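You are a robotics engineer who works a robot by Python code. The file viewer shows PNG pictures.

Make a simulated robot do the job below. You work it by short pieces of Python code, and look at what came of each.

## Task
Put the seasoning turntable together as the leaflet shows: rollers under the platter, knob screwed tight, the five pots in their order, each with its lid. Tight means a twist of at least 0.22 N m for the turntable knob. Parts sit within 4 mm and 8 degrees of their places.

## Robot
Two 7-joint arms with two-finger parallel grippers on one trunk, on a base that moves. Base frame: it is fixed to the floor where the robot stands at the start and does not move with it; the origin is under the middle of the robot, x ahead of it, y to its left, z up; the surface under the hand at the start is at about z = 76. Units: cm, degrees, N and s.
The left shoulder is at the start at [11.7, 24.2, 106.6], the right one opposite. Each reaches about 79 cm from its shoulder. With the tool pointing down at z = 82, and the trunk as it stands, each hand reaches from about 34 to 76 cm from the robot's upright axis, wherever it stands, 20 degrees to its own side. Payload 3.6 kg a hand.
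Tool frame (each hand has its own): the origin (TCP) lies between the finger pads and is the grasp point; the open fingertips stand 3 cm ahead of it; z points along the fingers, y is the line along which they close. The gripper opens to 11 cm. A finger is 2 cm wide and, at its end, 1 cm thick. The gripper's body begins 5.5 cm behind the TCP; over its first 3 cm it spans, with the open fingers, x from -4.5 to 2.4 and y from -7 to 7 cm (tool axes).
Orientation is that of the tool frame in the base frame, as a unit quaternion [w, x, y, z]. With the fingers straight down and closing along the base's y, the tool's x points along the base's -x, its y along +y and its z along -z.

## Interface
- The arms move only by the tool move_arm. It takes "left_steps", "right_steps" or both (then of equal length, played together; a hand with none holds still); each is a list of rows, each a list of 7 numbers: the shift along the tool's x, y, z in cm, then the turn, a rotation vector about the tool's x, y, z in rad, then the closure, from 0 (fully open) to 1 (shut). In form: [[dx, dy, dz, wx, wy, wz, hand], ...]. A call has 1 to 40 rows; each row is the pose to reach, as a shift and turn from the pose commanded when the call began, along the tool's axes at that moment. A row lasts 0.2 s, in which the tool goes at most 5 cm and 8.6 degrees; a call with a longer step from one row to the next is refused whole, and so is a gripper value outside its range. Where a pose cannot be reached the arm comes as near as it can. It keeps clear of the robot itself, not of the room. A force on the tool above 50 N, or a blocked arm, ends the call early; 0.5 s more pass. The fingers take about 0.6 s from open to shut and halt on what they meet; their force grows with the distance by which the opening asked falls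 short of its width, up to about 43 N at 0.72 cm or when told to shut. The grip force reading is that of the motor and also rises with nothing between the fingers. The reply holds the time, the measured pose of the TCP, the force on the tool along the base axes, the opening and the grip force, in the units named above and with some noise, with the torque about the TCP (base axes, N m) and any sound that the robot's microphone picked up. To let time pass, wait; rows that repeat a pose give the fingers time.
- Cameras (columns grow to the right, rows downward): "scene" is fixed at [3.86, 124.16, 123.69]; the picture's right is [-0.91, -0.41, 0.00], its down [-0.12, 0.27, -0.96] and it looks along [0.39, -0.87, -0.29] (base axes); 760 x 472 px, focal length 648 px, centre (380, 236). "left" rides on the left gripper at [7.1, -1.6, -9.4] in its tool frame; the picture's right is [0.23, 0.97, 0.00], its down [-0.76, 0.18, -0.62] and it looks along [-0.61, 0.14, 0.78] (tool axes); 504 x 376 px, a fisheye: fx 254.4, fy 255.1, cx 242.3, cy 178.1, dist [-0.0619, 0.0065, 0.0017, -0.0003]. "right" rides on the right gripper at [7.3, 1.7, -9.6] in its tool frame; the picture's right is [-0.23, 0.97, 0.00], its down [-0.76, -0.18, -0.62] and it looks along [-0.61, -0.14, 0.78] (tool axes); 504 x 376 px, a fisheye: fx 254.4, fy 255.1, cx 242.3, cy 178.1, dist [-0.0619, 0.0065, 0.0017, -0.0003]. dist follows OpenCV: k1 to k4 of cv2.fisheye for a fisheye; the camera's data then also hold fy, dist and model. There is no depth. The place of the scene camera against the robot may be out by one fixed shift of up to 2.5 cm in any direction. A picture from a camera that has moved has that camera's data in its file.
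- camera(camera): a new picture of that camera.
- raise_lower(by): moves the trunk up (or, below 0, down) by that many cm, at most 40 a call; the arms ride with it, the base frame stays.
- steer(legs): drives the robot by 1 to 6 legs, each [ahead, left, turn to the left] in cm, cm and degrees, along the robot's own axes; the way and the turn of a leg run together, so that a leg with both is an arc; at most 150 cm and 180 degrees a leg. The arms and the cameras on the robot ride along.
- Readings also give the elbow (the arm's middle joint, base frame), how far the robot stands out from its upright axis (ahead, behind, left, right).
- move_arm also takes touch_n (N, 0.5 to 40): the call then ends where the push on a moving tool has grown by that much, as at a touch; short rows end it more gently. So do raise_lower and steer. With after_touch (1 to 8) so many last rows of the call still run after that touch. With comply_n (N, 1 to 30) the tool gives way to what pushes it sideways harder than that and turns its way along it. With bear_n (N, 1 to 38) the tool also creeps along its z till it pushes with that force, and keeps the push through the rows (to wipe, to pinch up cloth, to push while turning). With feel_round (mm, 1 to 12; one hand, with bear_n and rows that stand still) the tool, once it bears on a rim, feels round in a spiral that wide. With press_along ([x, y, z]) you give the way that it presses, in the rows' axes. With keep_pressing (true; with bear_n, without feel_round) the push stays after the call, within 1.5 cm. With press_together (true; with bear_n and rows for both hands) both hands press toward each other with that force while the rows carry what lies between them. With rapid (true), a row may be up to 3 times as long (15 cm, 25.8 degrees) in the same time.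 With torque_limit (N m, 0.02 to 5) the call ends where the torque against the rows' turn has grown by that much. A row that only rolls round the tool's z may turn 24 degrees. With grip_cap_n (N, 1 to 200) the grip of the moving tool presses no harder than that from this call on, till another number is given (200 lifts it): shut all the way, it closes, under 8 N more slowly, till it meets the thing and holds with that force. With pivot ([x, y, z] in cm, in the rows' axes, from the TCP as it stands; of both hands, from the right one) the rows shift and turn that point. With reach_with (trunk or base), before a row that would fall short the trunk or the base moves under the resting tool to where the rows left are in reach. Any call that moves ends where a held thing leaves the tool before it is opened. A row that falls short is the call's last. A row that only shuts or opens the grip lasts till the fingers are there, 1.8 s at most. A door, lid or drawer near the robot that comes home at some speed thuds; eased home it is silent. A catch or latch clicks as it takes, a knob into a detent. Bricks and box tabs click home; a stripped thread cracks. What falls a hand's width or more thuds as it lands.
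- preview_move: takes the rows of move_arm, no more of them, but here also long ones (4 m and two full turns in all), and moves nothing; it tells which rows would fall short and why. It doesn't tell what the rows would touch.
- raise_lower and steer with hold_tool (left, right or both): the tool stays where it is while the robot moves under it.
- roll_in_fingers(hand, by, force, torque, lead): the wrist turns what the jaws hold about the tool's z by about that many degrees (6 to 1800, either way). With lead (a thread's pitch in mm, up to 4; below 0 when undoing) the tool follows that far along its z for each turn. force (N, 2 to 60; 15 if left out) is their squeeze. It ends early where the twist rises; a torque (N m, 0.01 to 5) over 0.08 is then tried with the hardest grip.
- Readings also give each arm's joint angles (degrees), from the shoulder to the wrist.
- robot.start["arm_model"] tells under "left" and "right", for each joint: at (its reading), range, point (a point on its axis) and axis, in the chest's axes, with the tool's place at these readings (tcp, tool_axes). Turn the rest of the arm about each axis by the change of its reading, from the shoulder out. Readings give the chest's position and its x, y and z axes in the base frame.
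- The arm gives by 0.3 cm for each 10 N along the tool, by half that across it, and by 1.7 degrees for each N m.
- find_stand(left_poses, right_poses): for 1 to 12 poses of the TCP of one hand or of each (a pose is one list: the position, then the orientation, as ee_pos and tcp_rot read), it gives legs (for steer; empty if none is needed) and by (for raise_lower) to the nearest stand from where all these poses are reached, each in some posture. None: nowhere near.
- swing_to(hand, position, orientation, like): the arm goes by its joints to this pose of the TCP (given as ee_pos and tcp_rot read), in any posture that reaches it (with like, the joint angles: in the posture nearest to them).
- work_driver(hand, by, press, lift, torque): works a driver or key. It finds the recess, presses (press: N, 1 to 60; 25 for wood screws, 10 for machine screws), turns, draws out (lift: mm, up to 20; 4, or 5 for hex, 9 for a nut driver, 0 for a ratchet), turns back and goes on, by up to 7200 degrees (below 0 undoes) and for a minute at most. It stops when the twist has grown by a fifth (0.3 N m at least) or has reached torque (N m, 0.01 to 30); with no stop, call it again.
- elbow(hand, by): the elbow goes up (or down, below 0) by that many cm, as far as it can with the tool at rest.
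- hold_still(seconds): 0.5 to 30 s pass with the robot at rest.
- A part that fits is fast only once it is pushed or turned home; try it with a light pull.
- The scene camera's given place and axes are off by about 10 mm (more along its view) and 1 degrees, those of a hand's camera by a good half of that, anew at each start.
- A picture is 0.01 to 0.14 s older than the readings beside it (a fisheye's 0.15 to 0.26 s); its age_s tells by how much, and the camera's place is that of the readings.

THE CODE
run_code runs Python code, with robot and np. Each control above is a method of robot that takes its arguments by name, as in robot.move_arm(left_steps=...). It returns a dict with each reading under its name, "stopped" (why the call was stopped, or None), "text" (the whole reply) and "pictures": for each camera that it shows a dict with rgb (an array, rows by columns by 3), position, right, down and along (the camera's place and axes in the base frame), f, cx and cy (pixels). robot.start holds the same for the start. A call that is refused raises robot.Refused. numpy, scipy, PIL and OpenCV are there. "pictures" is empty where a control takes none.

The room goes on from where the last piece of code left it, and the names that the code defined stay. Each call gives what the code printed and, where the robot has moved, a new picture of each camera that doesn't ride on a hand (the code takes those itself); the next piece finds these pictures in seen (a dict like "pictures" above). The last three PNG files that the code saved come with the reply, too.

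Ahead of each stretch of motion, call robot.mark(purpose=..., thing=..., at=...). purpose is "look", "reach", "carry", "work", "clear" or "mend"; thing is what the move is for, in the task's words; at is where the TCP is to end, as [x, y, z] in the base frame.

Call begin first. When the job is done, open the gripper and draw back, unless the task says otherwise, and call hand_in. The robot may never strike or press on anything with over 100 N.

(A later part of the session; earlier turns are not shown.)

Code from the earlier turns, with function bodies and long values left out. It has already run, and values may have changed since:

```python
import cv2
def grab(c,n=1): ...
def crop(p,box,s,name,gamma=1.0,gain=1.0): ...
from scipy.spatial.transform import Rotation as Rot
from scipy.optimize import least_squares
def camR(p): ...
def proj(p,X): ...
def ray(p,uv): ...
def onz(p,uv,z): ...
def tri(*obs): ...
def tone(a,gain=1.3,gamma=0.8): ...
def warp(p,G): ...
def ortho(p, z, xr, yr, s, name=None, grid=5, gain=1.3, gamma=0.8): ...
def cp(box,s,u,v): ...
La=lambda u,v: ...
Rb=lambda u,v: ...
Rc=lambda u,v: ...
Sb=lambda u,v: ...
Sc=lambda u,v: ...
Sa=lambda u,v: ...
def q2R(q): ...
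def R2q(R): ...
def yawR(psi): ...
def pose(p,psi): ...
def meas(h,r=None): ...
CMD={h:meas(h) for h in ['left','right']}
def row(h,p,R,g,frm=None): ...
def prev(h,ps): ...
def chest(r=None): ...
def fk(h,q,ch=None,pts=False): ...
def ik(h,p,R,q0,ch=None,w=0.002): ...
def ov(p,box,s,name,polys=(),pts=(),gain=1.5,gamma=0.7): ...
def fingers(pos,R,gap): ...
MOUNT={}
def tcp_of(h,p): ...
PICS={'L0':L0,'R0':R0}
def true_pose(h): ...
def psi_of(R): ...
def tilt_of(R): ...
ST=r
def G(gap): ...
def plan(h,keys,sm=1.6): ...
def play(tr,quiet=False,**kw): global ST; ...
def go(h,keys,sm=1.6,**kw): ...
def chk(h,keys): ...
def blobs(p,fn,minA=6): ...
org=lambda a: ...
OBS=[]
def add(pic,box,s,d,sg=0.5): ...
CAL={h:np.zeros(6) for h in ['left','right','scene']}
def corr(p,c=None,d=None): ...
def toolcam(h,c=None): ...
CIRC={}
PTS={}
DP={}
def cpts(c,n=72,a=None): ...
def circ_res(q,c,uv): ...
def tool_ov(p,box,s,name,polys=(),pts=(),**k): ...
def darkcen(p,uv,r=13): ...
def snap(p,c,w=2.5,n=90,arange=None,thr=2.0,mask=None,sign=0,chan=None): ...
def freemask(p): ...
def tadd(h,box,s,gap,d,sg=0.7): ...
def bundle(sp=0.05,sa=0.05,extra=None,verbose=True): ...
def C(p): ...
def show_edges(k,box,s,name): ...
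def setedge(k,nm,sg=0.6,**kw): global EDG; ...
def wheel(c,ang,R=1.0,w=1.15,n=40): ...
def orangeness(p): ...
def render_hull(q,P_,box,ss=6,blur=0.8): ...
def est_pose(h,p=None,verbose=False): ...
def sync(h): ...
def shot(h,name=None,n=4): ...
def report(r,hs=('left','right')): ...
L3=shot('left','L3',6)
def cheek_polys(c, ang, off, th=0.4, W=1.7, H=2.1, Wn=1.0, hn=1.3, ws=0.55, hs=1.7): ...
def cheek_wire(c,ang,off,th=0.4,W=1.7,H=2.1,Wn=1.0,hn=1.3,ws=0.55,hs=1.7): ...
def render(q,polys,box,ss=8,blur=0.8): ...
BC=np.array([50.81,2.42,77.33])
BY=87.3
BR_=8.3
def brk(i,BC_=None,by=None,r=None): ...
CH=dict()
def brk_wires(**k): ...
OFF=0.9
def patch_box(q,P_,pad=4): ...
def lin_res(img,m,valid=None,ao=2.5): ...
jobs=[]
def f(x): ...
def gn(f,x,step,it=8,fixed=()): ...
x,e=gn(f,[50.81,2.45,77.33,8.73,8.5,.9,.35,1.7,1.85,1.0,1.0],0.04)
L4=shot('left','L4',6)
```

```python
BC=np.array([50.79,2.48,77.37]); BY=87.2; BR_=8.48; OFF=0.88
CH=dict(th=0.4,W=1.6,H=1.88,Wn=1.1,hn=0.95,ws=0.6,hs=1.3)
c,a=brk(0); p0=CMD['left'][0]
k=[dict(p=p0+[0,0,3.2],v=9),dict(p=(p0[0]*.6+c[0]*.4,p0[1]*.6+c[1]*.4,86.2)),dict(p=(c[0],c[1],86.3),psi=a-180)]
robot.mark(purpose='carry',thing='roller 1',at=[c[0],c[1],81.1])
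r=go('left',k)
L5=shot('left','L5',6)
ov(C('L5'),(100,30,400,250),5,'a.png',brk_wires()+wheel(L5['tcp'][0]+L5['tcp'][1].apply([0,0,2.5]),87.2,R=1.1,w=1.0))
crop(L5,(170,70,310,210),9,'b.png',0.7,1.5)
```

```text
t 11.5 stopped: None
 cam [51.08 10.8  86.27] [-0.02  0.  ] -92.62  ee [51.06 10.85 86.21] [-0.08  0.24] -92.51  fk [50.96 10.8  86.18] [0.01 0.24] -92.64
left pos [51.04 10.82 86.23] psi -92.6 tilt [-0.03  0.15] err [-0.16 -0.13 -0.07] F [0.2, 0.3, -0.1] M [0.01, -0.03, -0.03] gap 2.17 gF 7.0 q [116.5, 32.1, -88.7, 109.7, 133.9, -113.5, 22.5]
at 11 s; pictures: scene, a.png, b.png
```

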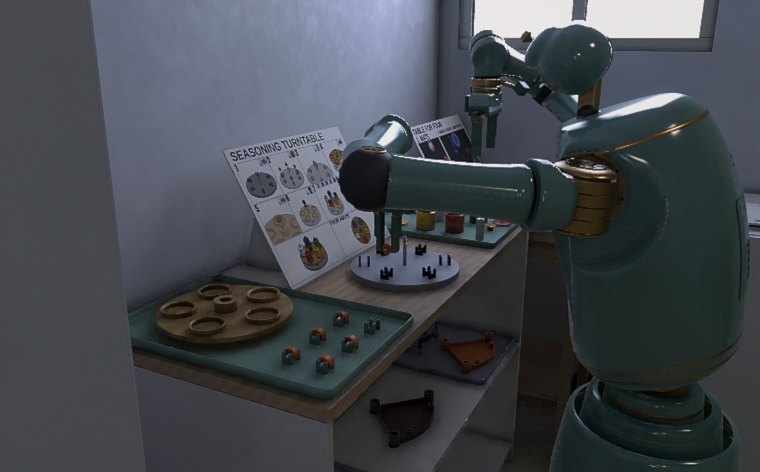

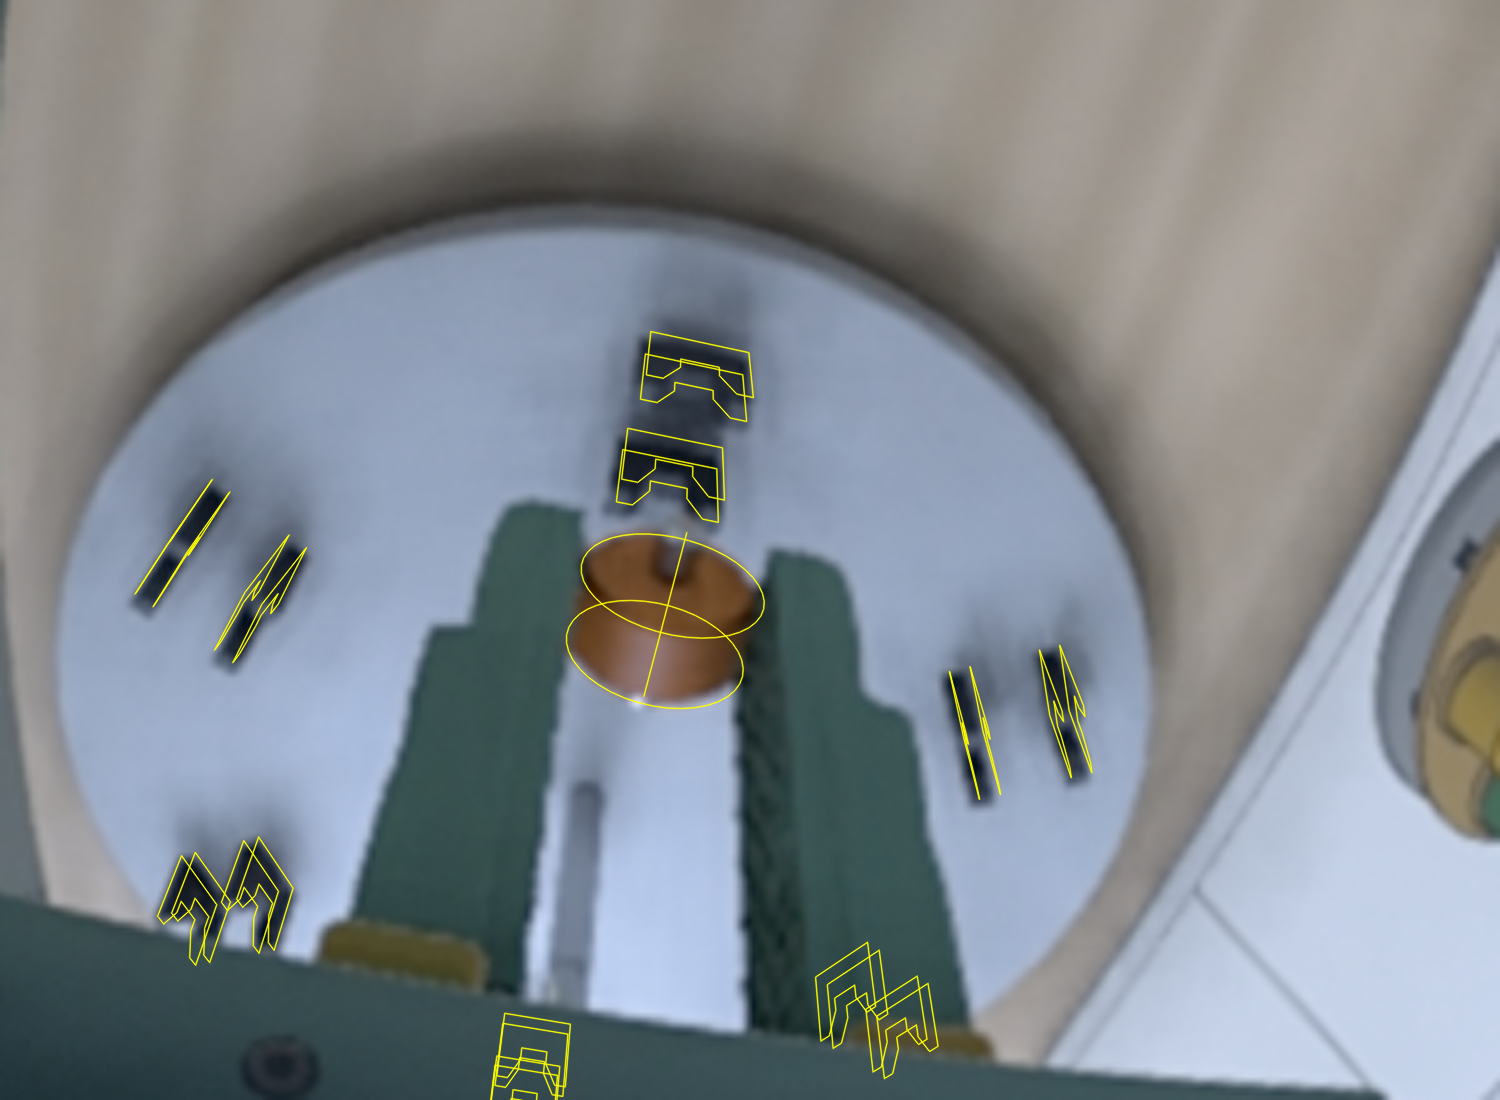

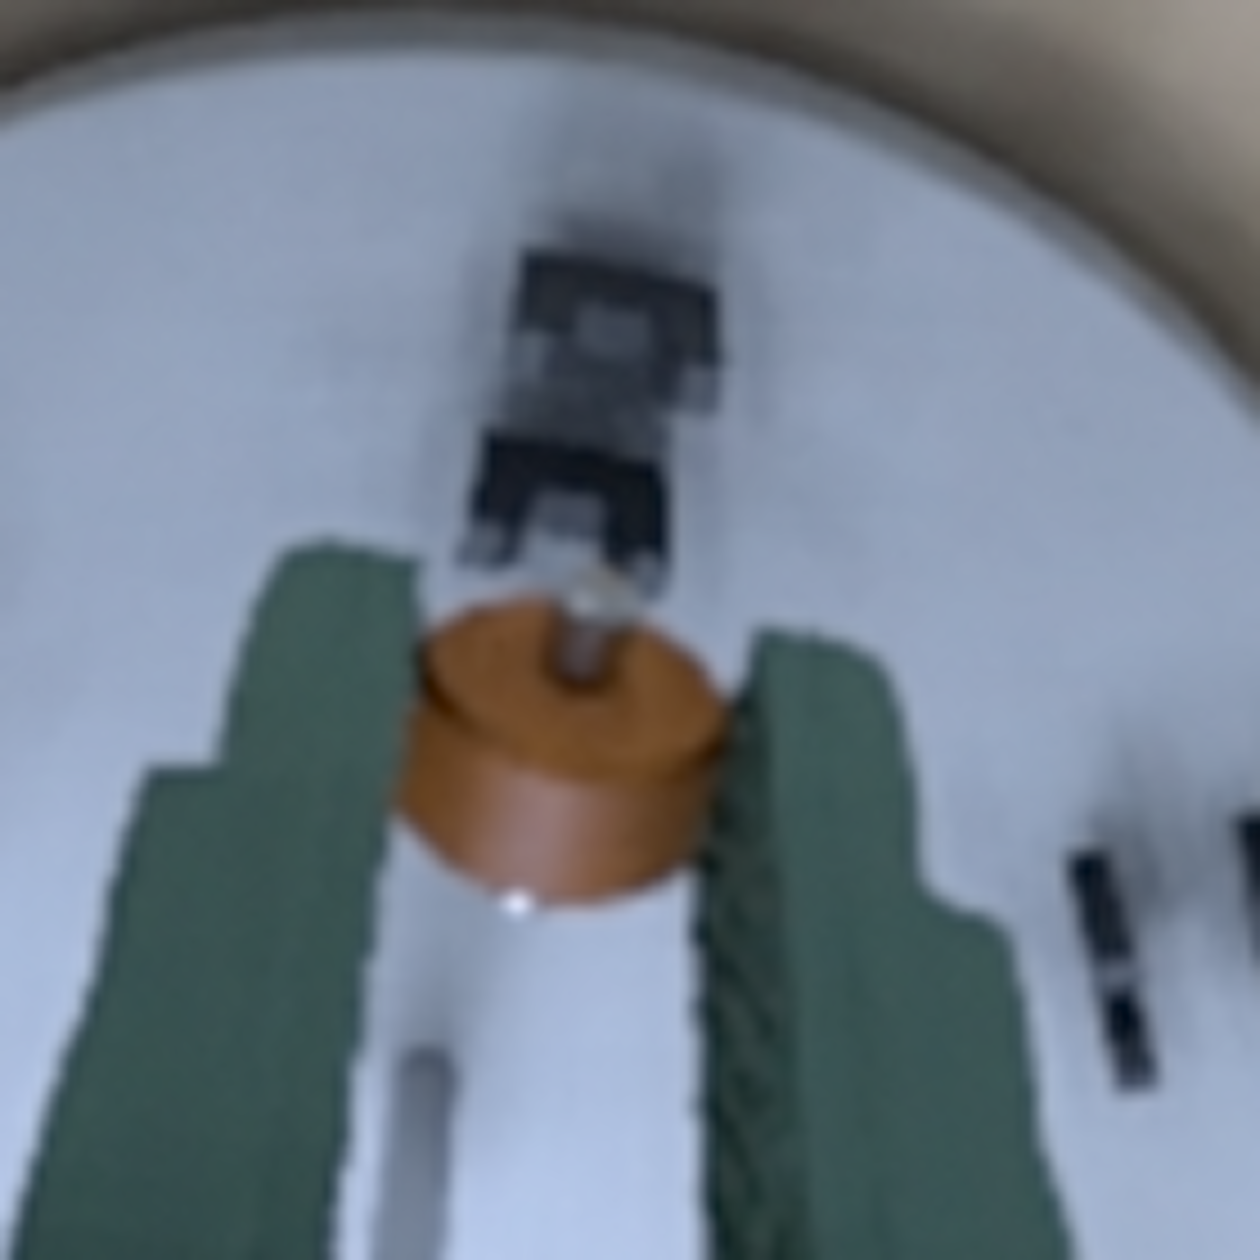

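```python
def mask_arr(p):
    fm=freemask(p); return fm.__closure__[0].cell_contents
def fit_base(p,idx=None,fixz=None,dx=0.0,verbose=True):
    q=C(p); c=np.r_[BC,11.5]; fm=freemask(p)
    for it in range(2):
        uv=snap(p,c,w=2.0 if it else 3,n=120,chan=(0,0,-1),thr=5,mask=fm)
        def f(x): return circ_res(q,np.r_[x[:2],x[2] if fixz is None else fixz,11.47],uv)
        s=least_squares(f,c[:3],loss='soft_l1',f_scale=.3); c=np.r_[s.x[:2],s.x[2] if fixz is None else fixz,11.47]
    if verbose: print('base circle',c,len(uv),'rms %.2f'%np.median(np.abs(s.fun)))
    return c[:3]
def fit_brk(p,i,z,x0=None,fitang=False):
    q=C(p); c,a=brk(i); c=np.r_[c[:2],z]
    box=patch_box(q,np.concatenate([w for o in(-OFF,OFF) for w in cheek_polys(c,a,o,**CH)]),3)
    A=np.asarray(q['rgb'],np.float32)[box[1]:box[3],box[0]:box[2]]
    img=A[...,2]; valid=(mask_arr(p)[box[1]:box[3],box[0]:box[2]]>0)&(cv2.dilate((A[...,0]>A[...,2]*1.05).astype(np.uint8),np.ones((5,5),np.uint8))==0)
    def f(x):
        m=render(q,[w for o in(-OFF,OFF) for w in cheek_polys(np.r_[x[:2],z],a+x[2]*10,o,**CH)],box,ss=8,blur=0.8)
        return lin_res(img,m,valid,ao=4)
    x,e=gn(f,[c[0],c[1],0],0.03,fixed=() if fitang else (2,))
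    return np.r_[x[:2],z],a+x[2]*10,e,valid.mean()
def wheel_tool(x,y,z,tilt=0,R=1.1,w=1.0,n=48):
    a=np.linspace(0,2*np.pi,n+1); ax=np.array([np.cos(tilt),0,np.sin(tilt)]); up=np.array([-np.sin(tilt),0,np.cos(tilt)])
    ring=R*(np.cos(a)[:,None]*np.array([0,1,0])+np.sin(a)[:,None]*up)
    return [np.array([x,y,z])+ring+s*w/2*ax for s in(-1,1)]+[np.array([x,y,z])+np.array([-1.2*ax,1.2*ax])]
def fit_roller(p,z=2.5,fixed=(2,3,4),w=1.0):
    q=toolcam('left'); box=patch_box(q,np.concatenate(wheel_tool(0,0,z)[:2]),5)
    A=np.asarray(p['rgb'],np.float32)[box[1]:box[3],box[0]:box[2]]
    o=(A[...,0]-A[...,2])/(A.sum(2)/3+10); o=np.clip((o+0.1)/0.4,0,1)
    ax=render(q,[np.array([[x,.35*np.cos(t),z+.35*np.sin(t)] for x in(.3,1.3) for t in np.linspace(0,6.28,12)])],box)
    valid=ax<0.05
    def f(x):
        m=render(q,[np.concatenate(wheel_tool(x[0],x[1],x[2],x[3],w=x[4])[:2])],box,blur=.7)
        return (m-o)[valid]
    x,e=gn(f,[0,0,z,0,w],0.03,fixed=fixed); return x,e
c5=fit_base(L5); fit_base(L5,fixz=77.37)
for z in (77.37,c5[2]):
    for i in (0,1,5,2):
        c,a,e,v=fit_brk(L5,i,z,fitang=True); print(i,c,a,e,v,'vs model',c-brk(i)[0])
print(fit_roller(L5),fit_roller(L5,fixed=(2,3)),fit_roller(L5,fixed=(3,)),fit_roller(L5,fixed=(2,)))
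x,e=fit_roller(L5,fixed=(2,3))
tool_ov(L5,(190,110,280,190),14,'a.png',wheel_tool(*x[:4],w=x[4]))
```

```text
base circle [50.77  2.21 77.17 11.47] 74 rms 0.21
base circle [50.76  2.24 77.37 11.47] 74 rms 0.59
0 [51.11 10.89 77.37] 89.24893400242442 12.029354547449419 0.9358730158730159 vs model [-0.09 -0.06  0.  ]
1 [43.66  7.   77.37] 149.01741492297978 9.513973392607747 1.0 vs model [ 0.   -0.08  0.  ]
5 [58.28  6.3  77.37] 385.14554105254643 11.317732788195068 0.7406015037593985 vs model [-0.06 -0.05  0.  ]
2 [43.27 -1.39 77.37] 207.21474049270776 9.839663428474811 0.4197860962566845 vs model [0.02 0.   0.  ]
0 [51.12 10.8  77.17] 89.67174612814865 11.752838387023388 0.9593650793650793 vs model [-0.08 -0.15 -0.2 ]
1 [43.61  6.9  77.17] 148.8339609623794 9.840479469748944 1.0 vs model [-0.05 -0.18 -0.2 ]
5 [58.37  6.18 77.17] 384.6955516871553 11.570645286503806 0.7583011583011583 vs model [ 0.04 -0.17 -0.2 ]
2 [43.19 -1.59 77.17] 207.06424022621732 9.78487760935791 0.446524064171123 vs model [-0.06 -0.19 -0.2 ]
(array([ 0.06, -0.02,  2.5 ,  0.  ,  1.  ]), np.float32(0.13590969)) (array([ 0.04, -0.03,  2.5 ,  0.  ,  0.85]), np.float32(0.090032175)) (array([-0.27,  0.03,  2.99,  0.  ,  0.96]), np.float32(0.06967099)) (array([ 0.05, -0.03,  2.5 , -0.15,  0.68]), np.float32(0.08133095))
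at 11 s; pictures: a.png
```

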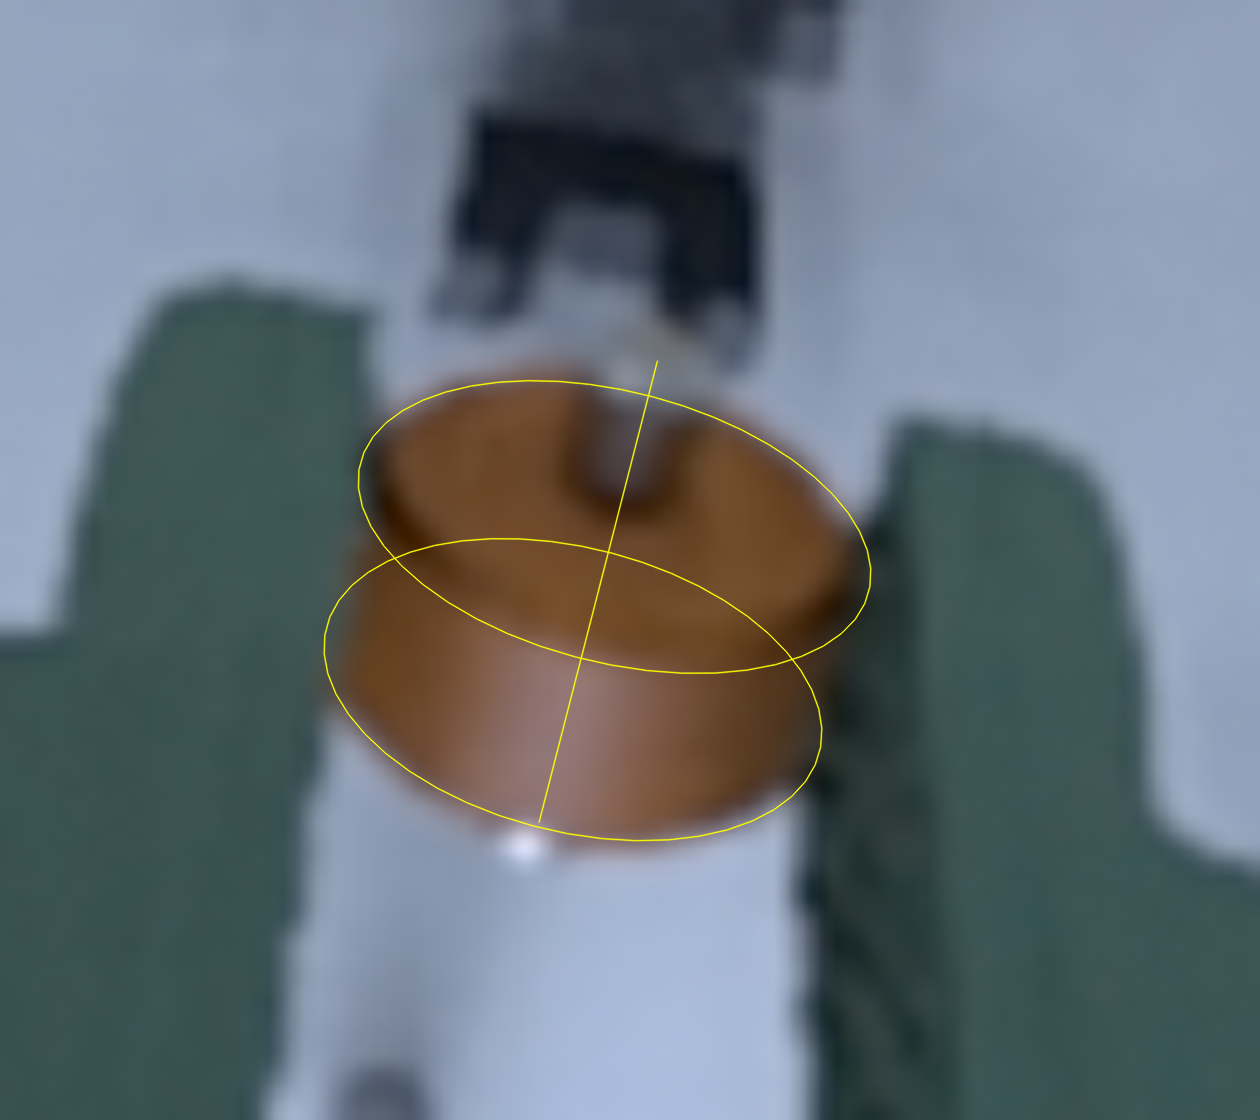

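```python
def add_brk(k,idx,z=77.3,sg=0.4):
    global OBS
    p=PICS[k]
    for i in idx:
        c,a,e,v=fit_brk(p,i,z)
        OBS=[o for o in OBS if not(o[0]==k and o[1]=='b%d'%i)]
        OBS.append((k,'b%d'%i,proj(C(p),c+[0,0,.9]),sg)); PTS.setdefault('b%d'%i,c+[0,0,.9])
for k,idx in {'L0':range(6),'L1':range(6),'R0':[0,1,2,3,5],'R1':[0,1,2,3],'S0':[0,1,2,5],'L5':[0,1,5]}.items(): add_brk(k,idx,77.37 if k!='L5' else 77.25)
CIRC['base']=np.array([50.77,2.3,77.25,11.47]); setedge('L5','base',w=2.0,n=90,chan=(0,0,-1),thr=5)
add('L3',(150,60),7,dict(rn0=(580,664),rf0=(1197,783)),0.7)
add('L5',(100,30),5,dict(postb=(586,797)),1.0)
def extra(cal,pt,ci):
    b=ci['base']; P_=np.array([pt['b%d'%i] for i in range(6)]); d=P_[:,:2]-b[:2]
    w=(d[:,0]+1j*d[:,1])*np.exp(-1j*np.radians(60*np.arange(6))); m=w.mean()
    rr=np.array([pt[k] for k in['rn0','rn1','rn2','rf0','rf1','rf2']])
    return np.r_[(w-m).real/.02,(w-m).imag/.02,(P_[:,2]-b[2]-.9)/.04,(b[3]-11.5)/.02,(rr[:,2]-rr[:,2].mean())/.02,(rr[2]-2*rr[1]+rr[0])/.03,(rr[5]-rr[2]-rr[4]+rr[1])/.03,(rr[4]-rr[1]-rr[3]+rr[0])/.03,(ci['plat'][:2]-ci['hubh'][:2])/.02]
for k in ['L0','R0','L1','R1','L2']:
    pass
sd=bundle(sp=0.07,sa=0.08,extra=extra)
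for k in CIRC: print(k,CIRC[k],sd[3][k])
for k in ['rn0','rn1','rn2','rf0','rf1','rf2','postb']+['b%d'%i for i in range(6)]: print(k,PTS[k],sd[2][k])
show_edges('L5',(100,30,400,250),5,'a.png')
```

```text
cost 118.27157172619727 836
left [ 0.43 -0.26 -1.41 -0.34  0.54  0.15] sd [0.03 0.05 0.11 0.11 0.11 0.07] tool pos [  8.28  -1.46 -10.35]
right [-0.25 -0.23 -0.21 -0.06 -0.3  -0.06] sd [0.03 0.05 0.1  0.13 0.11 0.07] tool pos [ 7.63  1.53 -9.61]
scene [ 1.63  0.36  1.34  0.1   0.15 -0.23] sd [0.27 0.24 0.29 0.1  0.12 0.11] tool pos 
('S0', 'BR', [-0.6, -1.2])
('S0', 'BL', [1.0, 0.9])
('S0', 'rf0', [-0.0, -1.0])
('S0', 'rn0', [-0.3, -1.0])
('L0', 'base', 55, 'mean -0.09 rms 0.29')
('L1', 'base', 54, 'mean -0.05 rms 0.32')
('R0', 'base', 43, 'mean 0.01 rms 0.21')
('R1', 'base', 38, 'mean 0.04 rms 0.27')
('S0', 'base', 55, 'mean 0.09 rms 0.17')
('L0', 'plat', 24, 'mean -0.16 rms 0.22')
('L1', 'plat', 14, 'mean 0.00 rms 0.26')
('L2', 'plat', 47, 'mean 0.02 rms 0.22')
('S0', 'plat', 35, 'mean 0.03 rms 0.32')
('L2', 'hubh', 12, 'mean -0.05 rms 0.19')
('S0', 'hubh', 12, 'mean 0.07 rms 0.15')
('L5', 'base', 56, 'mean 0.01 rms 0.54')
('left', '+r', array([-0.1,  2.2]))
('left', '-r', array([-0.1, -0.9]))
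('left', '+r', array([-0.2,  1.2]))
('right', '-f', array([2.9, 1. ]))
('right', '+f', array([-0.1, -0.8]))
L0 [-0.09 -0.   -0.11 -0.   -0.02 -0.05]
L1 [ 0.02 -0.05  0.21  0.01  0.1  -0.01]
L2 [-0.01 -0.08 -0.    0.01 -0.07  0.09]
L3 [-0.01  0.05 -0.01 -0.02 -0.    0.  ]
L5 [ 0.08 -0.04 -0.08  0.02 -0.01 -0.02]
R0 [-0.03 -0.04 -0.1   0.02  0.01 -0.03]
R1 [-0.02  0.05  0.07 -0.02 -0.06  0.02]
S0 [ 0.  0.  0.  0.  0. -0.]
base [50.81  2.39 77.33 11.48] [0.06 0.05 0.1  0.02]
plat [69.42 38.67 78.16 11.56] [0.08 0.08 0.11 0.04]
hubh [69.42 38.68 79.99  1.01] [0.08 0.09 0.11 0.03]
rn0 [44.44 32.28 77.7 ] [0.06 0.07 0.11]
rn1 [44.78 39.85 77.7 ] [0.06 0.08 0.11]
rn2 [45.12 47.42 77.7 ] [0.08 0.11 0.11]
rf0 [50.38 32.02 77.7 ] [0.06 0.07 0.11]
rf1 [50.72 39.58 77.7 ] [0.07 0.08 0.11]
rf2 [51.07 47.16 77.7 ] [0.09 0.11 0.11]
postb [50.82  2.5  77.45] [0.07 0.07 0.13]
b0 [51.22 10.91 78.22] [0.06 0.05 0.11]
b1 [43.66  7.02 78.22] [0.06 0.05 0.11]
b2 [43.25 -1.48 78.25] [0.06 0.05 0.11]
b3 [50.4  -6.09 78.24] [0.07 0.06 0.11]
b4 [57.97 -2.21 78.24] [0.07 0.06 0.11]
b5 [58.39  6.3  78.23] [0.06 0.05 0.11]
at 11 s; pictures: a.png
```

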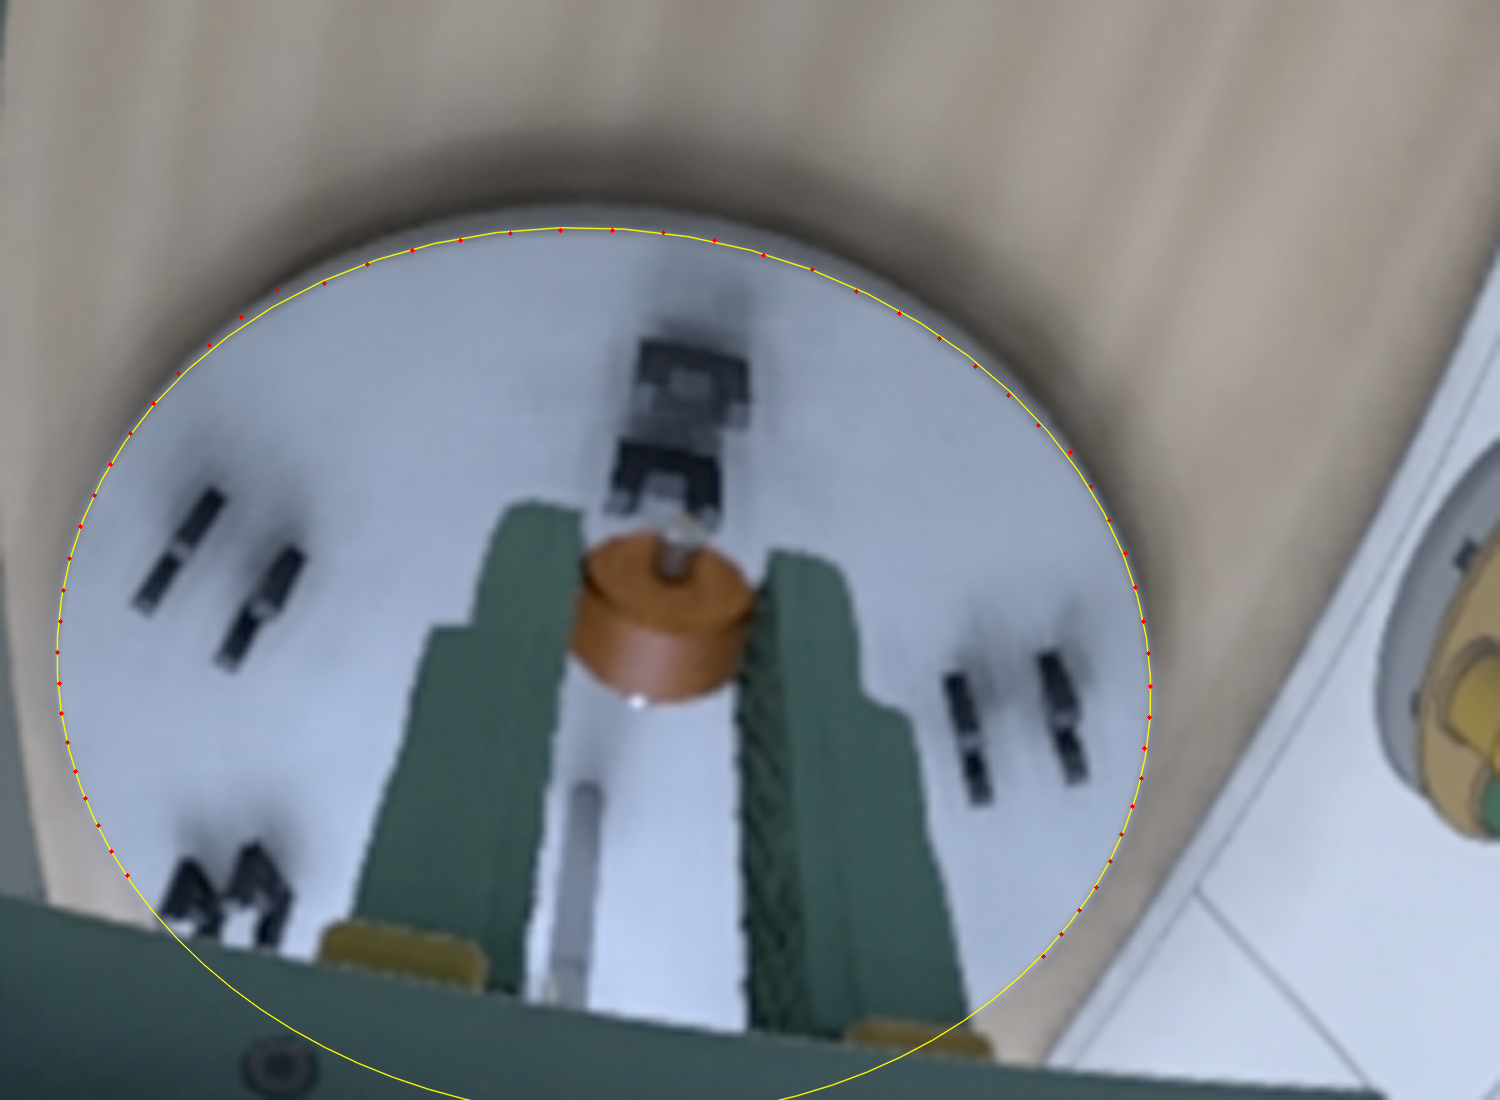

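```python
import copy
save=(copy.deepcopy(CAL),copy.deepcopy(DP),copy.deepcopy(PTS),copy.deepcopy(CIRC))
def restore(s):
    CAL.update(copy.deepcopy(s[0])); DP.update(copy.deepcopy(s[1])); PTS.update(copy.deepcopy(s[2])); CIRC.update(copy.deepcopy(s[3]))
    for k in DP: PICS[k]['dp']=DP[k]
import io,contextlib
for fs in (0.99,1.01):
    for k,p in PICS.items():
        if p['h']=='left': p['f']=254.4*fs; p['fy']=255.1*fs
    b=io.StringIO()
    with contextlib.redirect_stdout(b): bundle(sp=0.07,sa=0.08,extra=extra)
    print(fs,b.getvalue().split('\n')[:2],CIRC['base'],PTS['b0'])
    restore(save)
for k,p in PICS.items():
    if p['h']=='left': p['f']=254.4; p['fy']=255.1
BC=np.array([50.815,2.41,77.33]); BY=87.25; BR_=8.5
print(fit_roller(L5,z=2.42,fixed=(2,3,4),w=0.95),fit_roller(L5,fixed=(3,4),w=0.95))
```

```text
0.99 ['cost 130.03711313071432 836', 'left [ 0.41 -0.29 -1.22 -0.48  0.64  0.07] sd [0.03 0.05 0.1  0.12 0.11 0.07] tool pos [  8.19  -1.46 -10.18]'] [50.82  2.43 77.45 11.48] [51.21 10.95 78.33]
1.01 ['cost 125.82925537109448 836', 'left [ 0.44 -0.23 -1.6  -0.23  0.48  0.21] sd [0.04 0.05 0.11 0.12 0.11 0.07] tool pos [  8.37  -1.47 -10.52]'] [50.8   2.36 77.23 11.48] [51.22 10.87 78.12]
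(array([ 0.11, -0.02,  2.42,  0.  ,  0.95]), np.float32(0.10911984)) (array([-0.17,  0.02,  2.83,  0.  ,  0.95]), np.float32(0.06956118))
at 11 s; pictures: none, as the robot has not moved
```

```python
CMD['left']=(np.array([51.09,10.83,86.23]),est_pose('left')[1])
robot.mark(purpose='carry',thing='roller 1',at=[51.22,10.86,81.05])
r=go('left',[dict(p=(51.22,10.86,83.15),psi=-92.75,v=8)])
L6=shot('left','L6',6)
c,a,e,v=fit_brk(L6,0,77.33); print(c,e,v)
print('bracket in tool',L6['tcp'][1].inv().apply(c-L6['tcp'][0]))
print(fit_base(L6), fit_roller(L6,z=2.45,w=.95))
for i in (1,5): print(fit_brk(L6,i,77.33)[0]-brk(i)[0])
ov(C('L6'),(170,70,310,210),9,'a.png',brk_wires())
crop(L6,(170,70,310,210),9,'b.png',0.7,1.5)
```

```text
t 12.6 stopped: None
 cam [51.29 11.01 83.25] [-0.02  0.04] -93.12  ee [51.35 10.86 83.21] [0.   0.16] -93.16  fk [51.17 10.92 83.07] [0.06 0.2 ] -93.18
left pos [51.29 10.93 83.19] psi -93.2 tilt [0.01 0.13] err [0.07 0.07 0.04] F [-0.1, -0.5, 0.7] M [-0.02, -0.02, 0.01] gap 2.17 gF 7.4 q [112.1, 32.4, -89.2, 110.0, 128.3, -111.4, 20.7]
[51.21 10.81 77.33] 11.019989301362973 0.46233230134158926
bracket in tool [-0.14 -0.07  5.86]
base circle [50.86  2.32 77.18 11.47] 66 rms 0.22
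[50.86  2.32 77.18] (array([ 0.11, -0.03,  2.45,  0.  ,  0.95]), np.float32(0.10407788))
[0.07 0.07 0.  ]
[0.05 0.   0.  ]
at 13 s; pictures: scene, a.png, b.png
```

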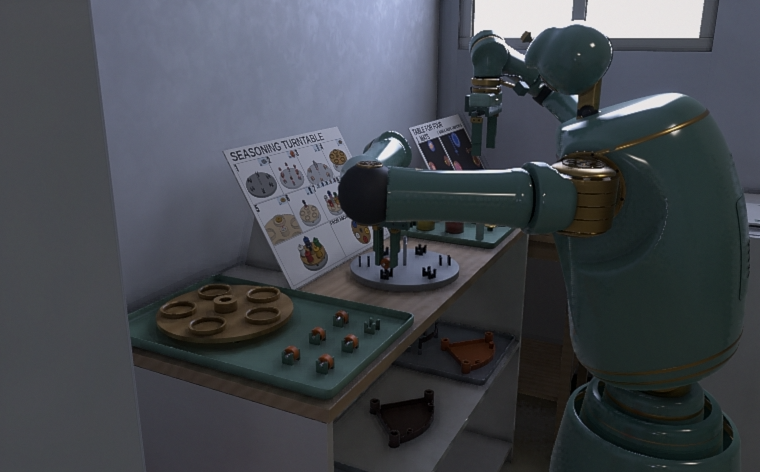

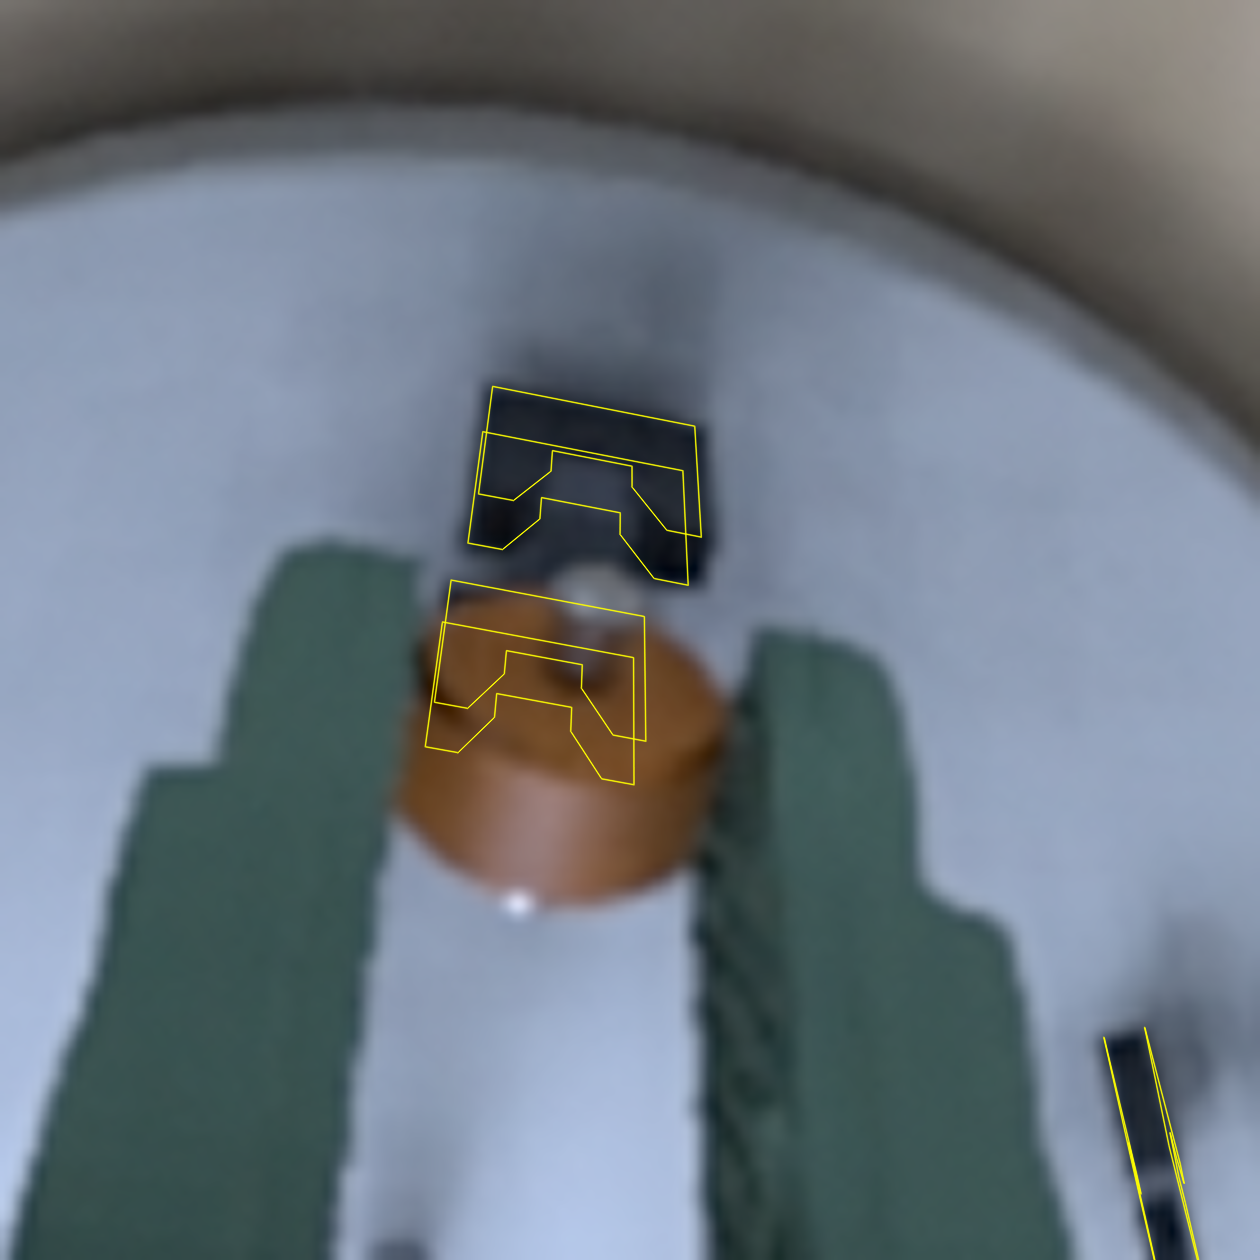

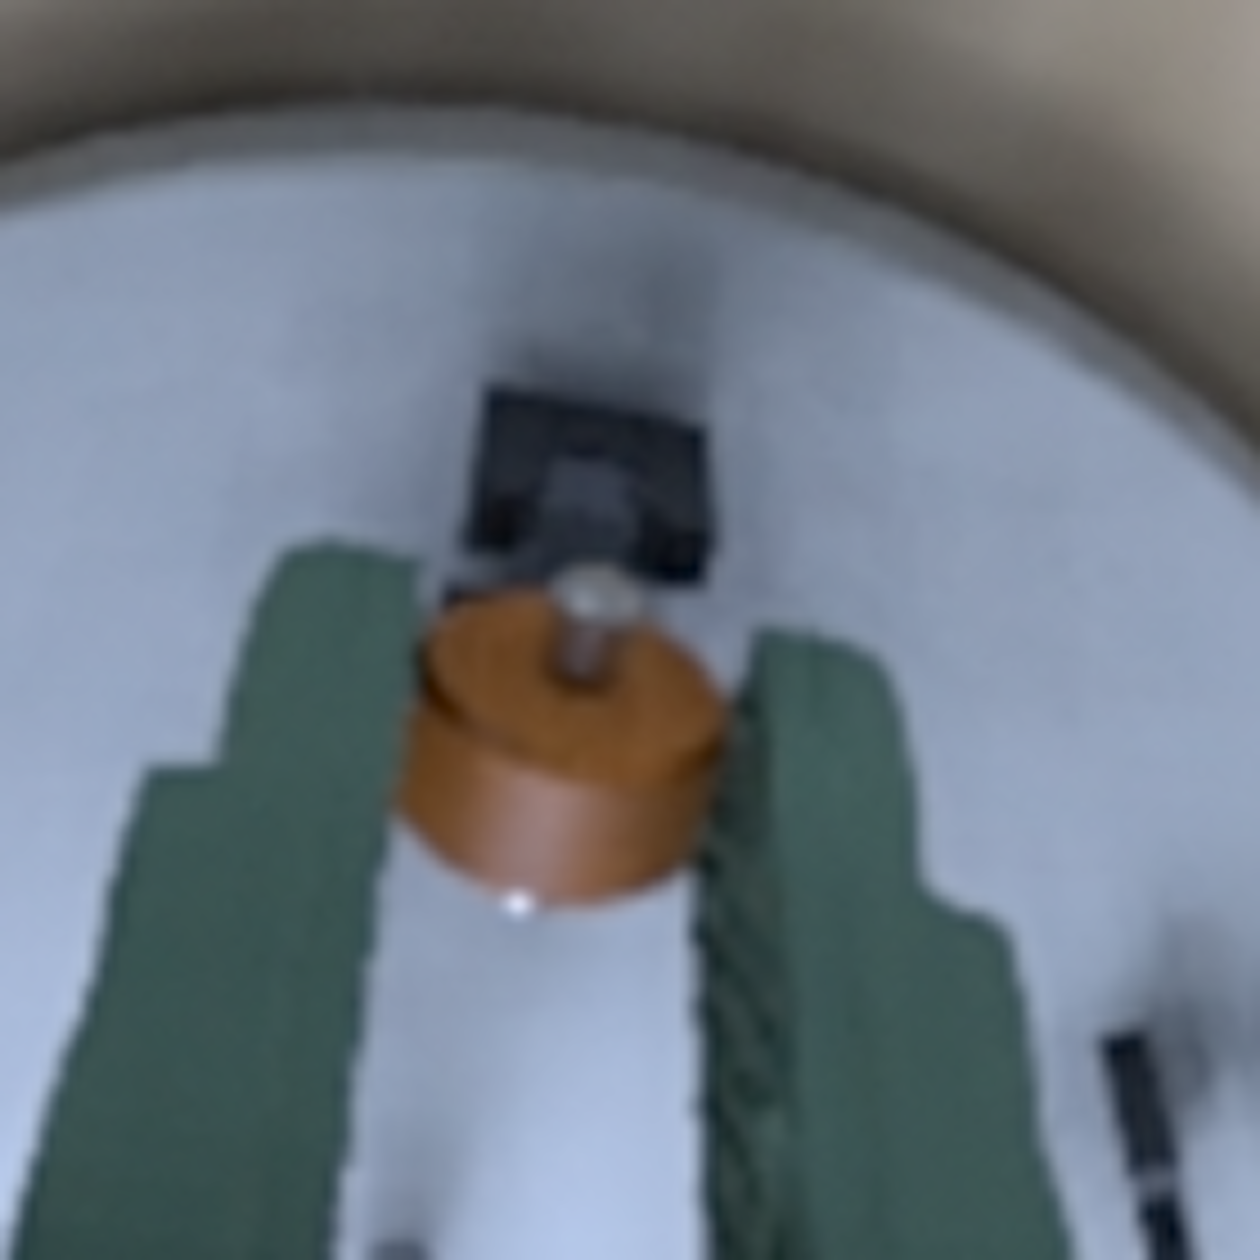

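```python
p,R=CMD['left']; p1=p+R.apply([-0.14,-0.03,0])
r=go('left',[dict(p=(p1[0],p1[1],82.85),t=0.3),dict(p=(p1[0],p1[1],80.85),v=1.3)],sm=1.0,touch_n=2.5)
print(r['text'][:200])
L7=shot('left','L7',4)
ov(C('L7'),(170,70,310,210),9,'a.png',brk_wires())
crop(L7,(170,90,310,210),9,'b.png',0.7,1.5)
```

```text
t 13.8 stopped: stopped in row 4 (left hand): the force on the tool changed by as much as was asked; the commanded pose now lies on the row's line, as far along as the tool got
 cam [51.23 10.76 82.87] [0.09 0.  ] -93.15  ee [51.17 10.76 82.92] [0.17 0.16] -93.16  fk [51.14 10.75 82.89] [0.03 0.19] -93.07
left pos [51.19 10.76 82.89] psi -93.1 tilt [0.11 0.11] err [0.   0.04 2.04] F [0.9, 0.6, 0.2] M [-0.01, 0.02, 0.01] gap 2.17 gF 7.2 q [111.9, 32.1, -89.3, 109.9, 128.0, -111.2, 20.9]
{'stopped in row 4 (left hand)': "the force on the tool changed by as much as was asked; the commanded pose now lies on the row's line, as far along as the tool got"}
time_s: 13.8
left_ee_pos: [51.17, 10.76, 82.92]
left_tcp_rot: [0.0, 0.726, 0.687, 0.002]
left_contact_force: [0.9, 0.6, 0.2]
left_moment: [-0.01, 0.02, 0.01]
left_finger_gap: 2.17
left_grip_force: 7.2
at 14 s; pictures: scene, a.png, b.png
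```

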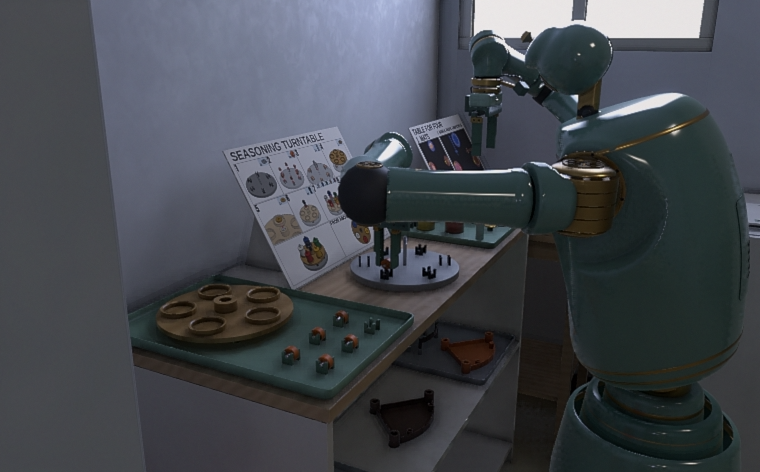

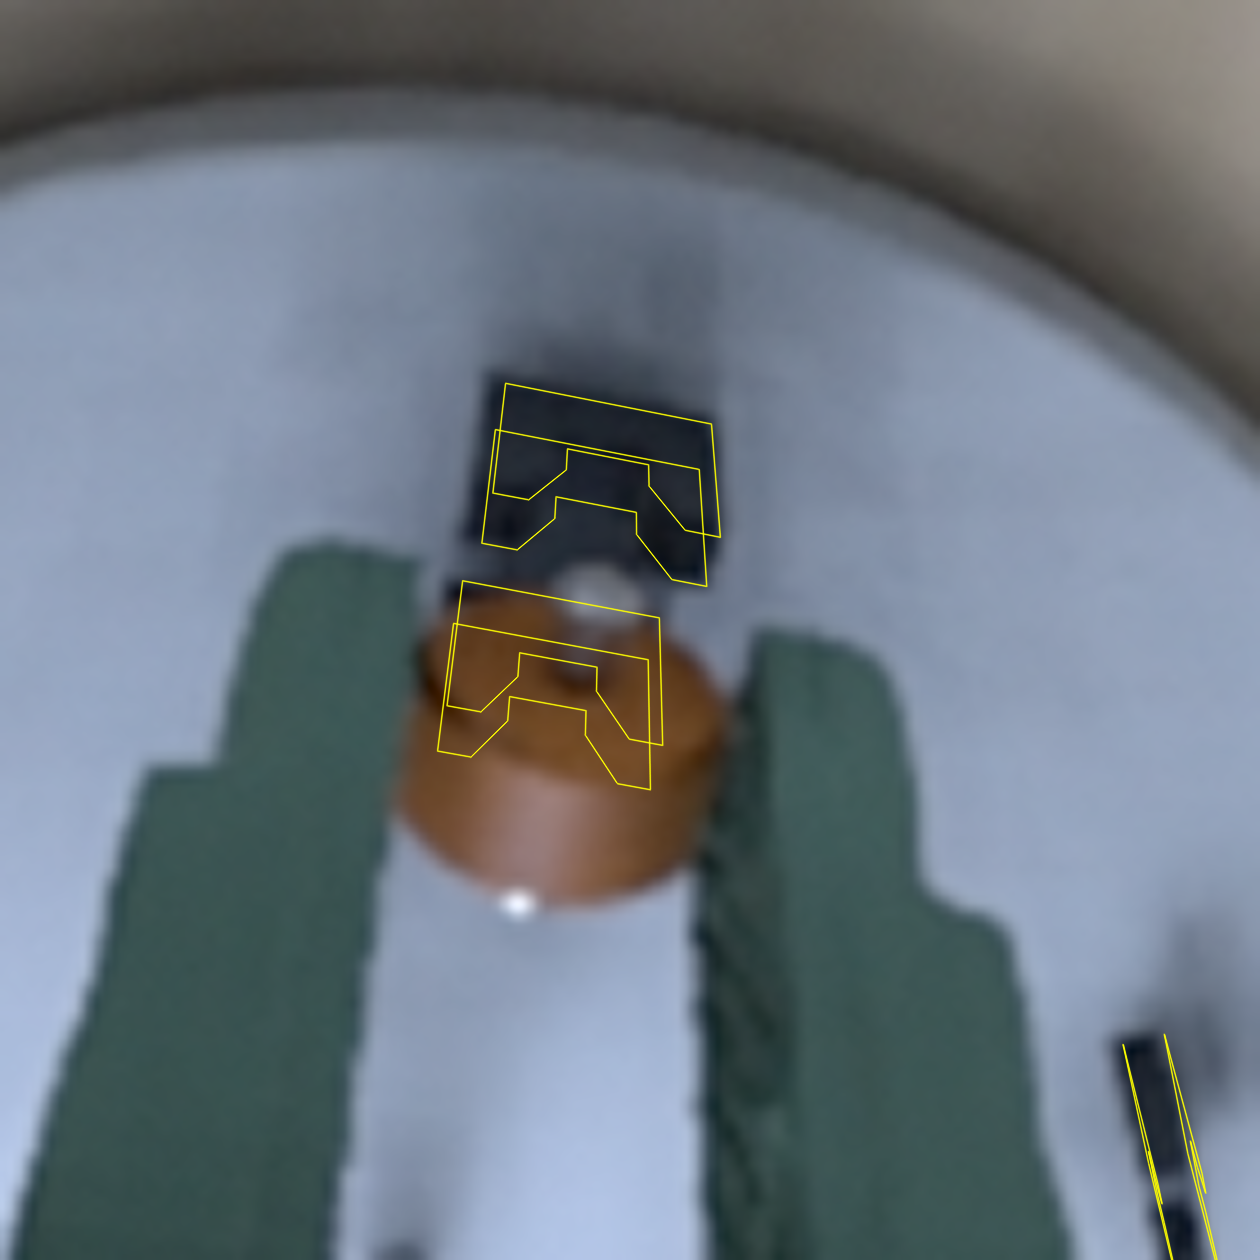

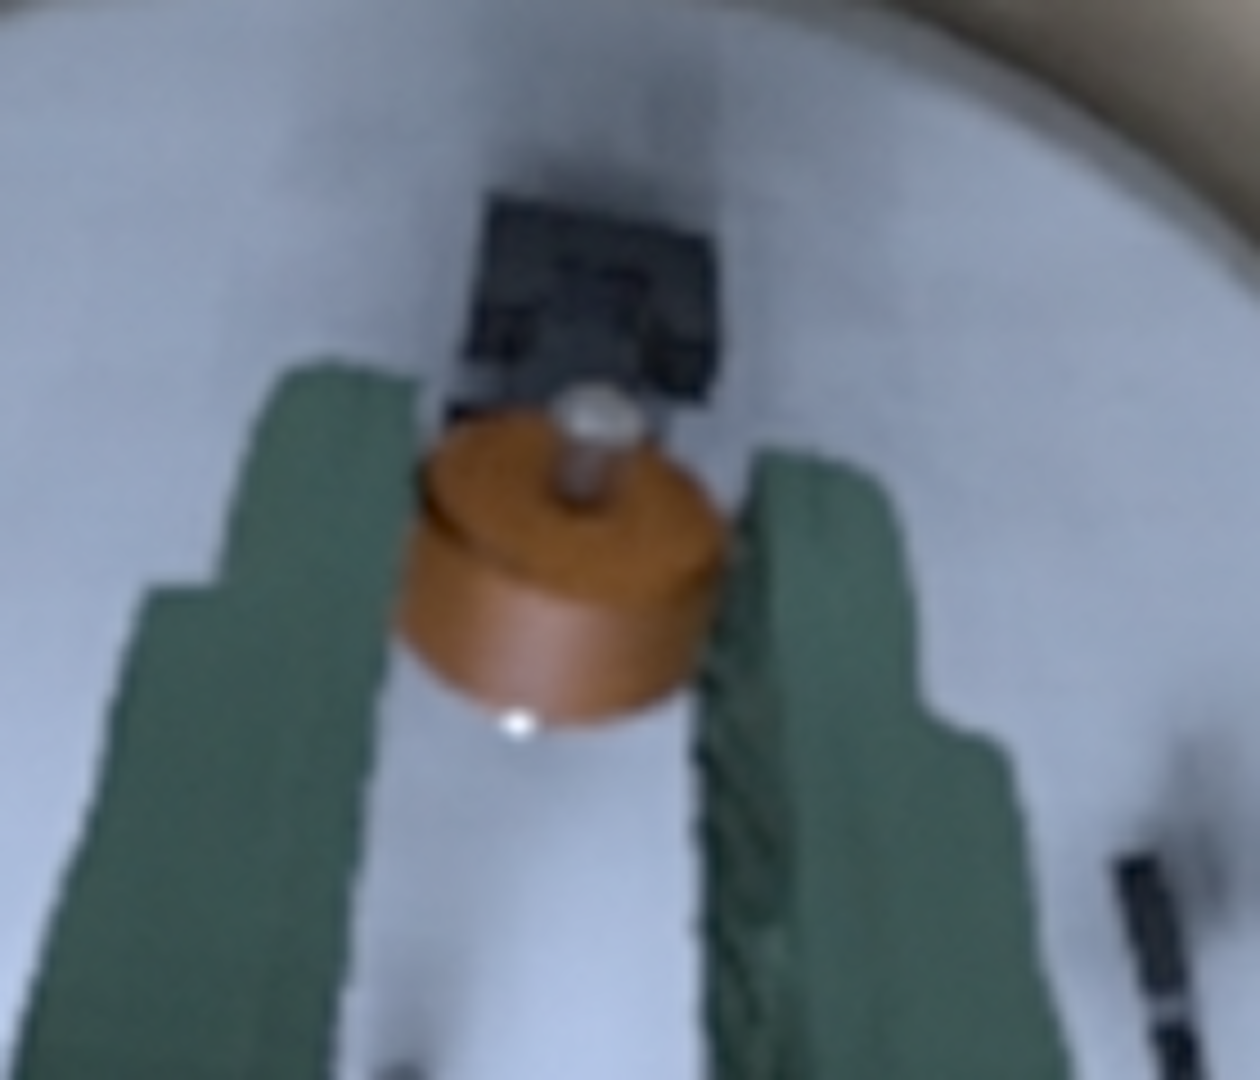

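```python
R2=shot('right','R2',8); S2=grab('scene',10); S2['h']='scene'
def held_wheel(p,x=0.05,z=2.45,w=.95): 
    a,R=p['tcp']; return [a+R.apply(P_) for P_ in wheel_tool(x,0,z,w=w)]
def fing(p): return fingers(*p['tcp'],p['gap'])
ov(C(R2),(405,70,465,130),18,'a.png',[(w,(0,255,255)) for w in brk_wires()]+held_wheel(L7)+fing(L7))
ov(C(S2),(368,240,408,288),22,'b.png',[(w,(0,255,255)) for w in brk_wires()]+held_wheel(L7)+fing(L7))
crop(S2,(368,240,408,288),22,'c.png',0.7,1.5)
for p in (L5,L6,L7):
    a,R=p['tcp']; b=fit_base(p,verbose=False)
    d=[fit_brk(p,i,b[2])[0]-brk(i)[0] for i in (1,5)]
    print(a,b-BC,d)
```

```text
[51.04 10.82 86.23] [ 0.   -0.02  0.01] [array([-0.02,  0.02,  0.01]), array([0.05, 0.03, 0.01])]
[51.29 10.93 83.19] [ 0.04 -0.09 -0.15] [array([ 0.02, -0.04, -0.15]), array([ 0.12, -0.1 , -0.15])]
[51.19 10.76 82.89] [-0.05 -0.01 -0.12] [array([-0.07,  0.03, -0.12]), array([ 0.02, -0.04, -0.12])]
at 14 s; pictures: a.png, b.png, c.png
```

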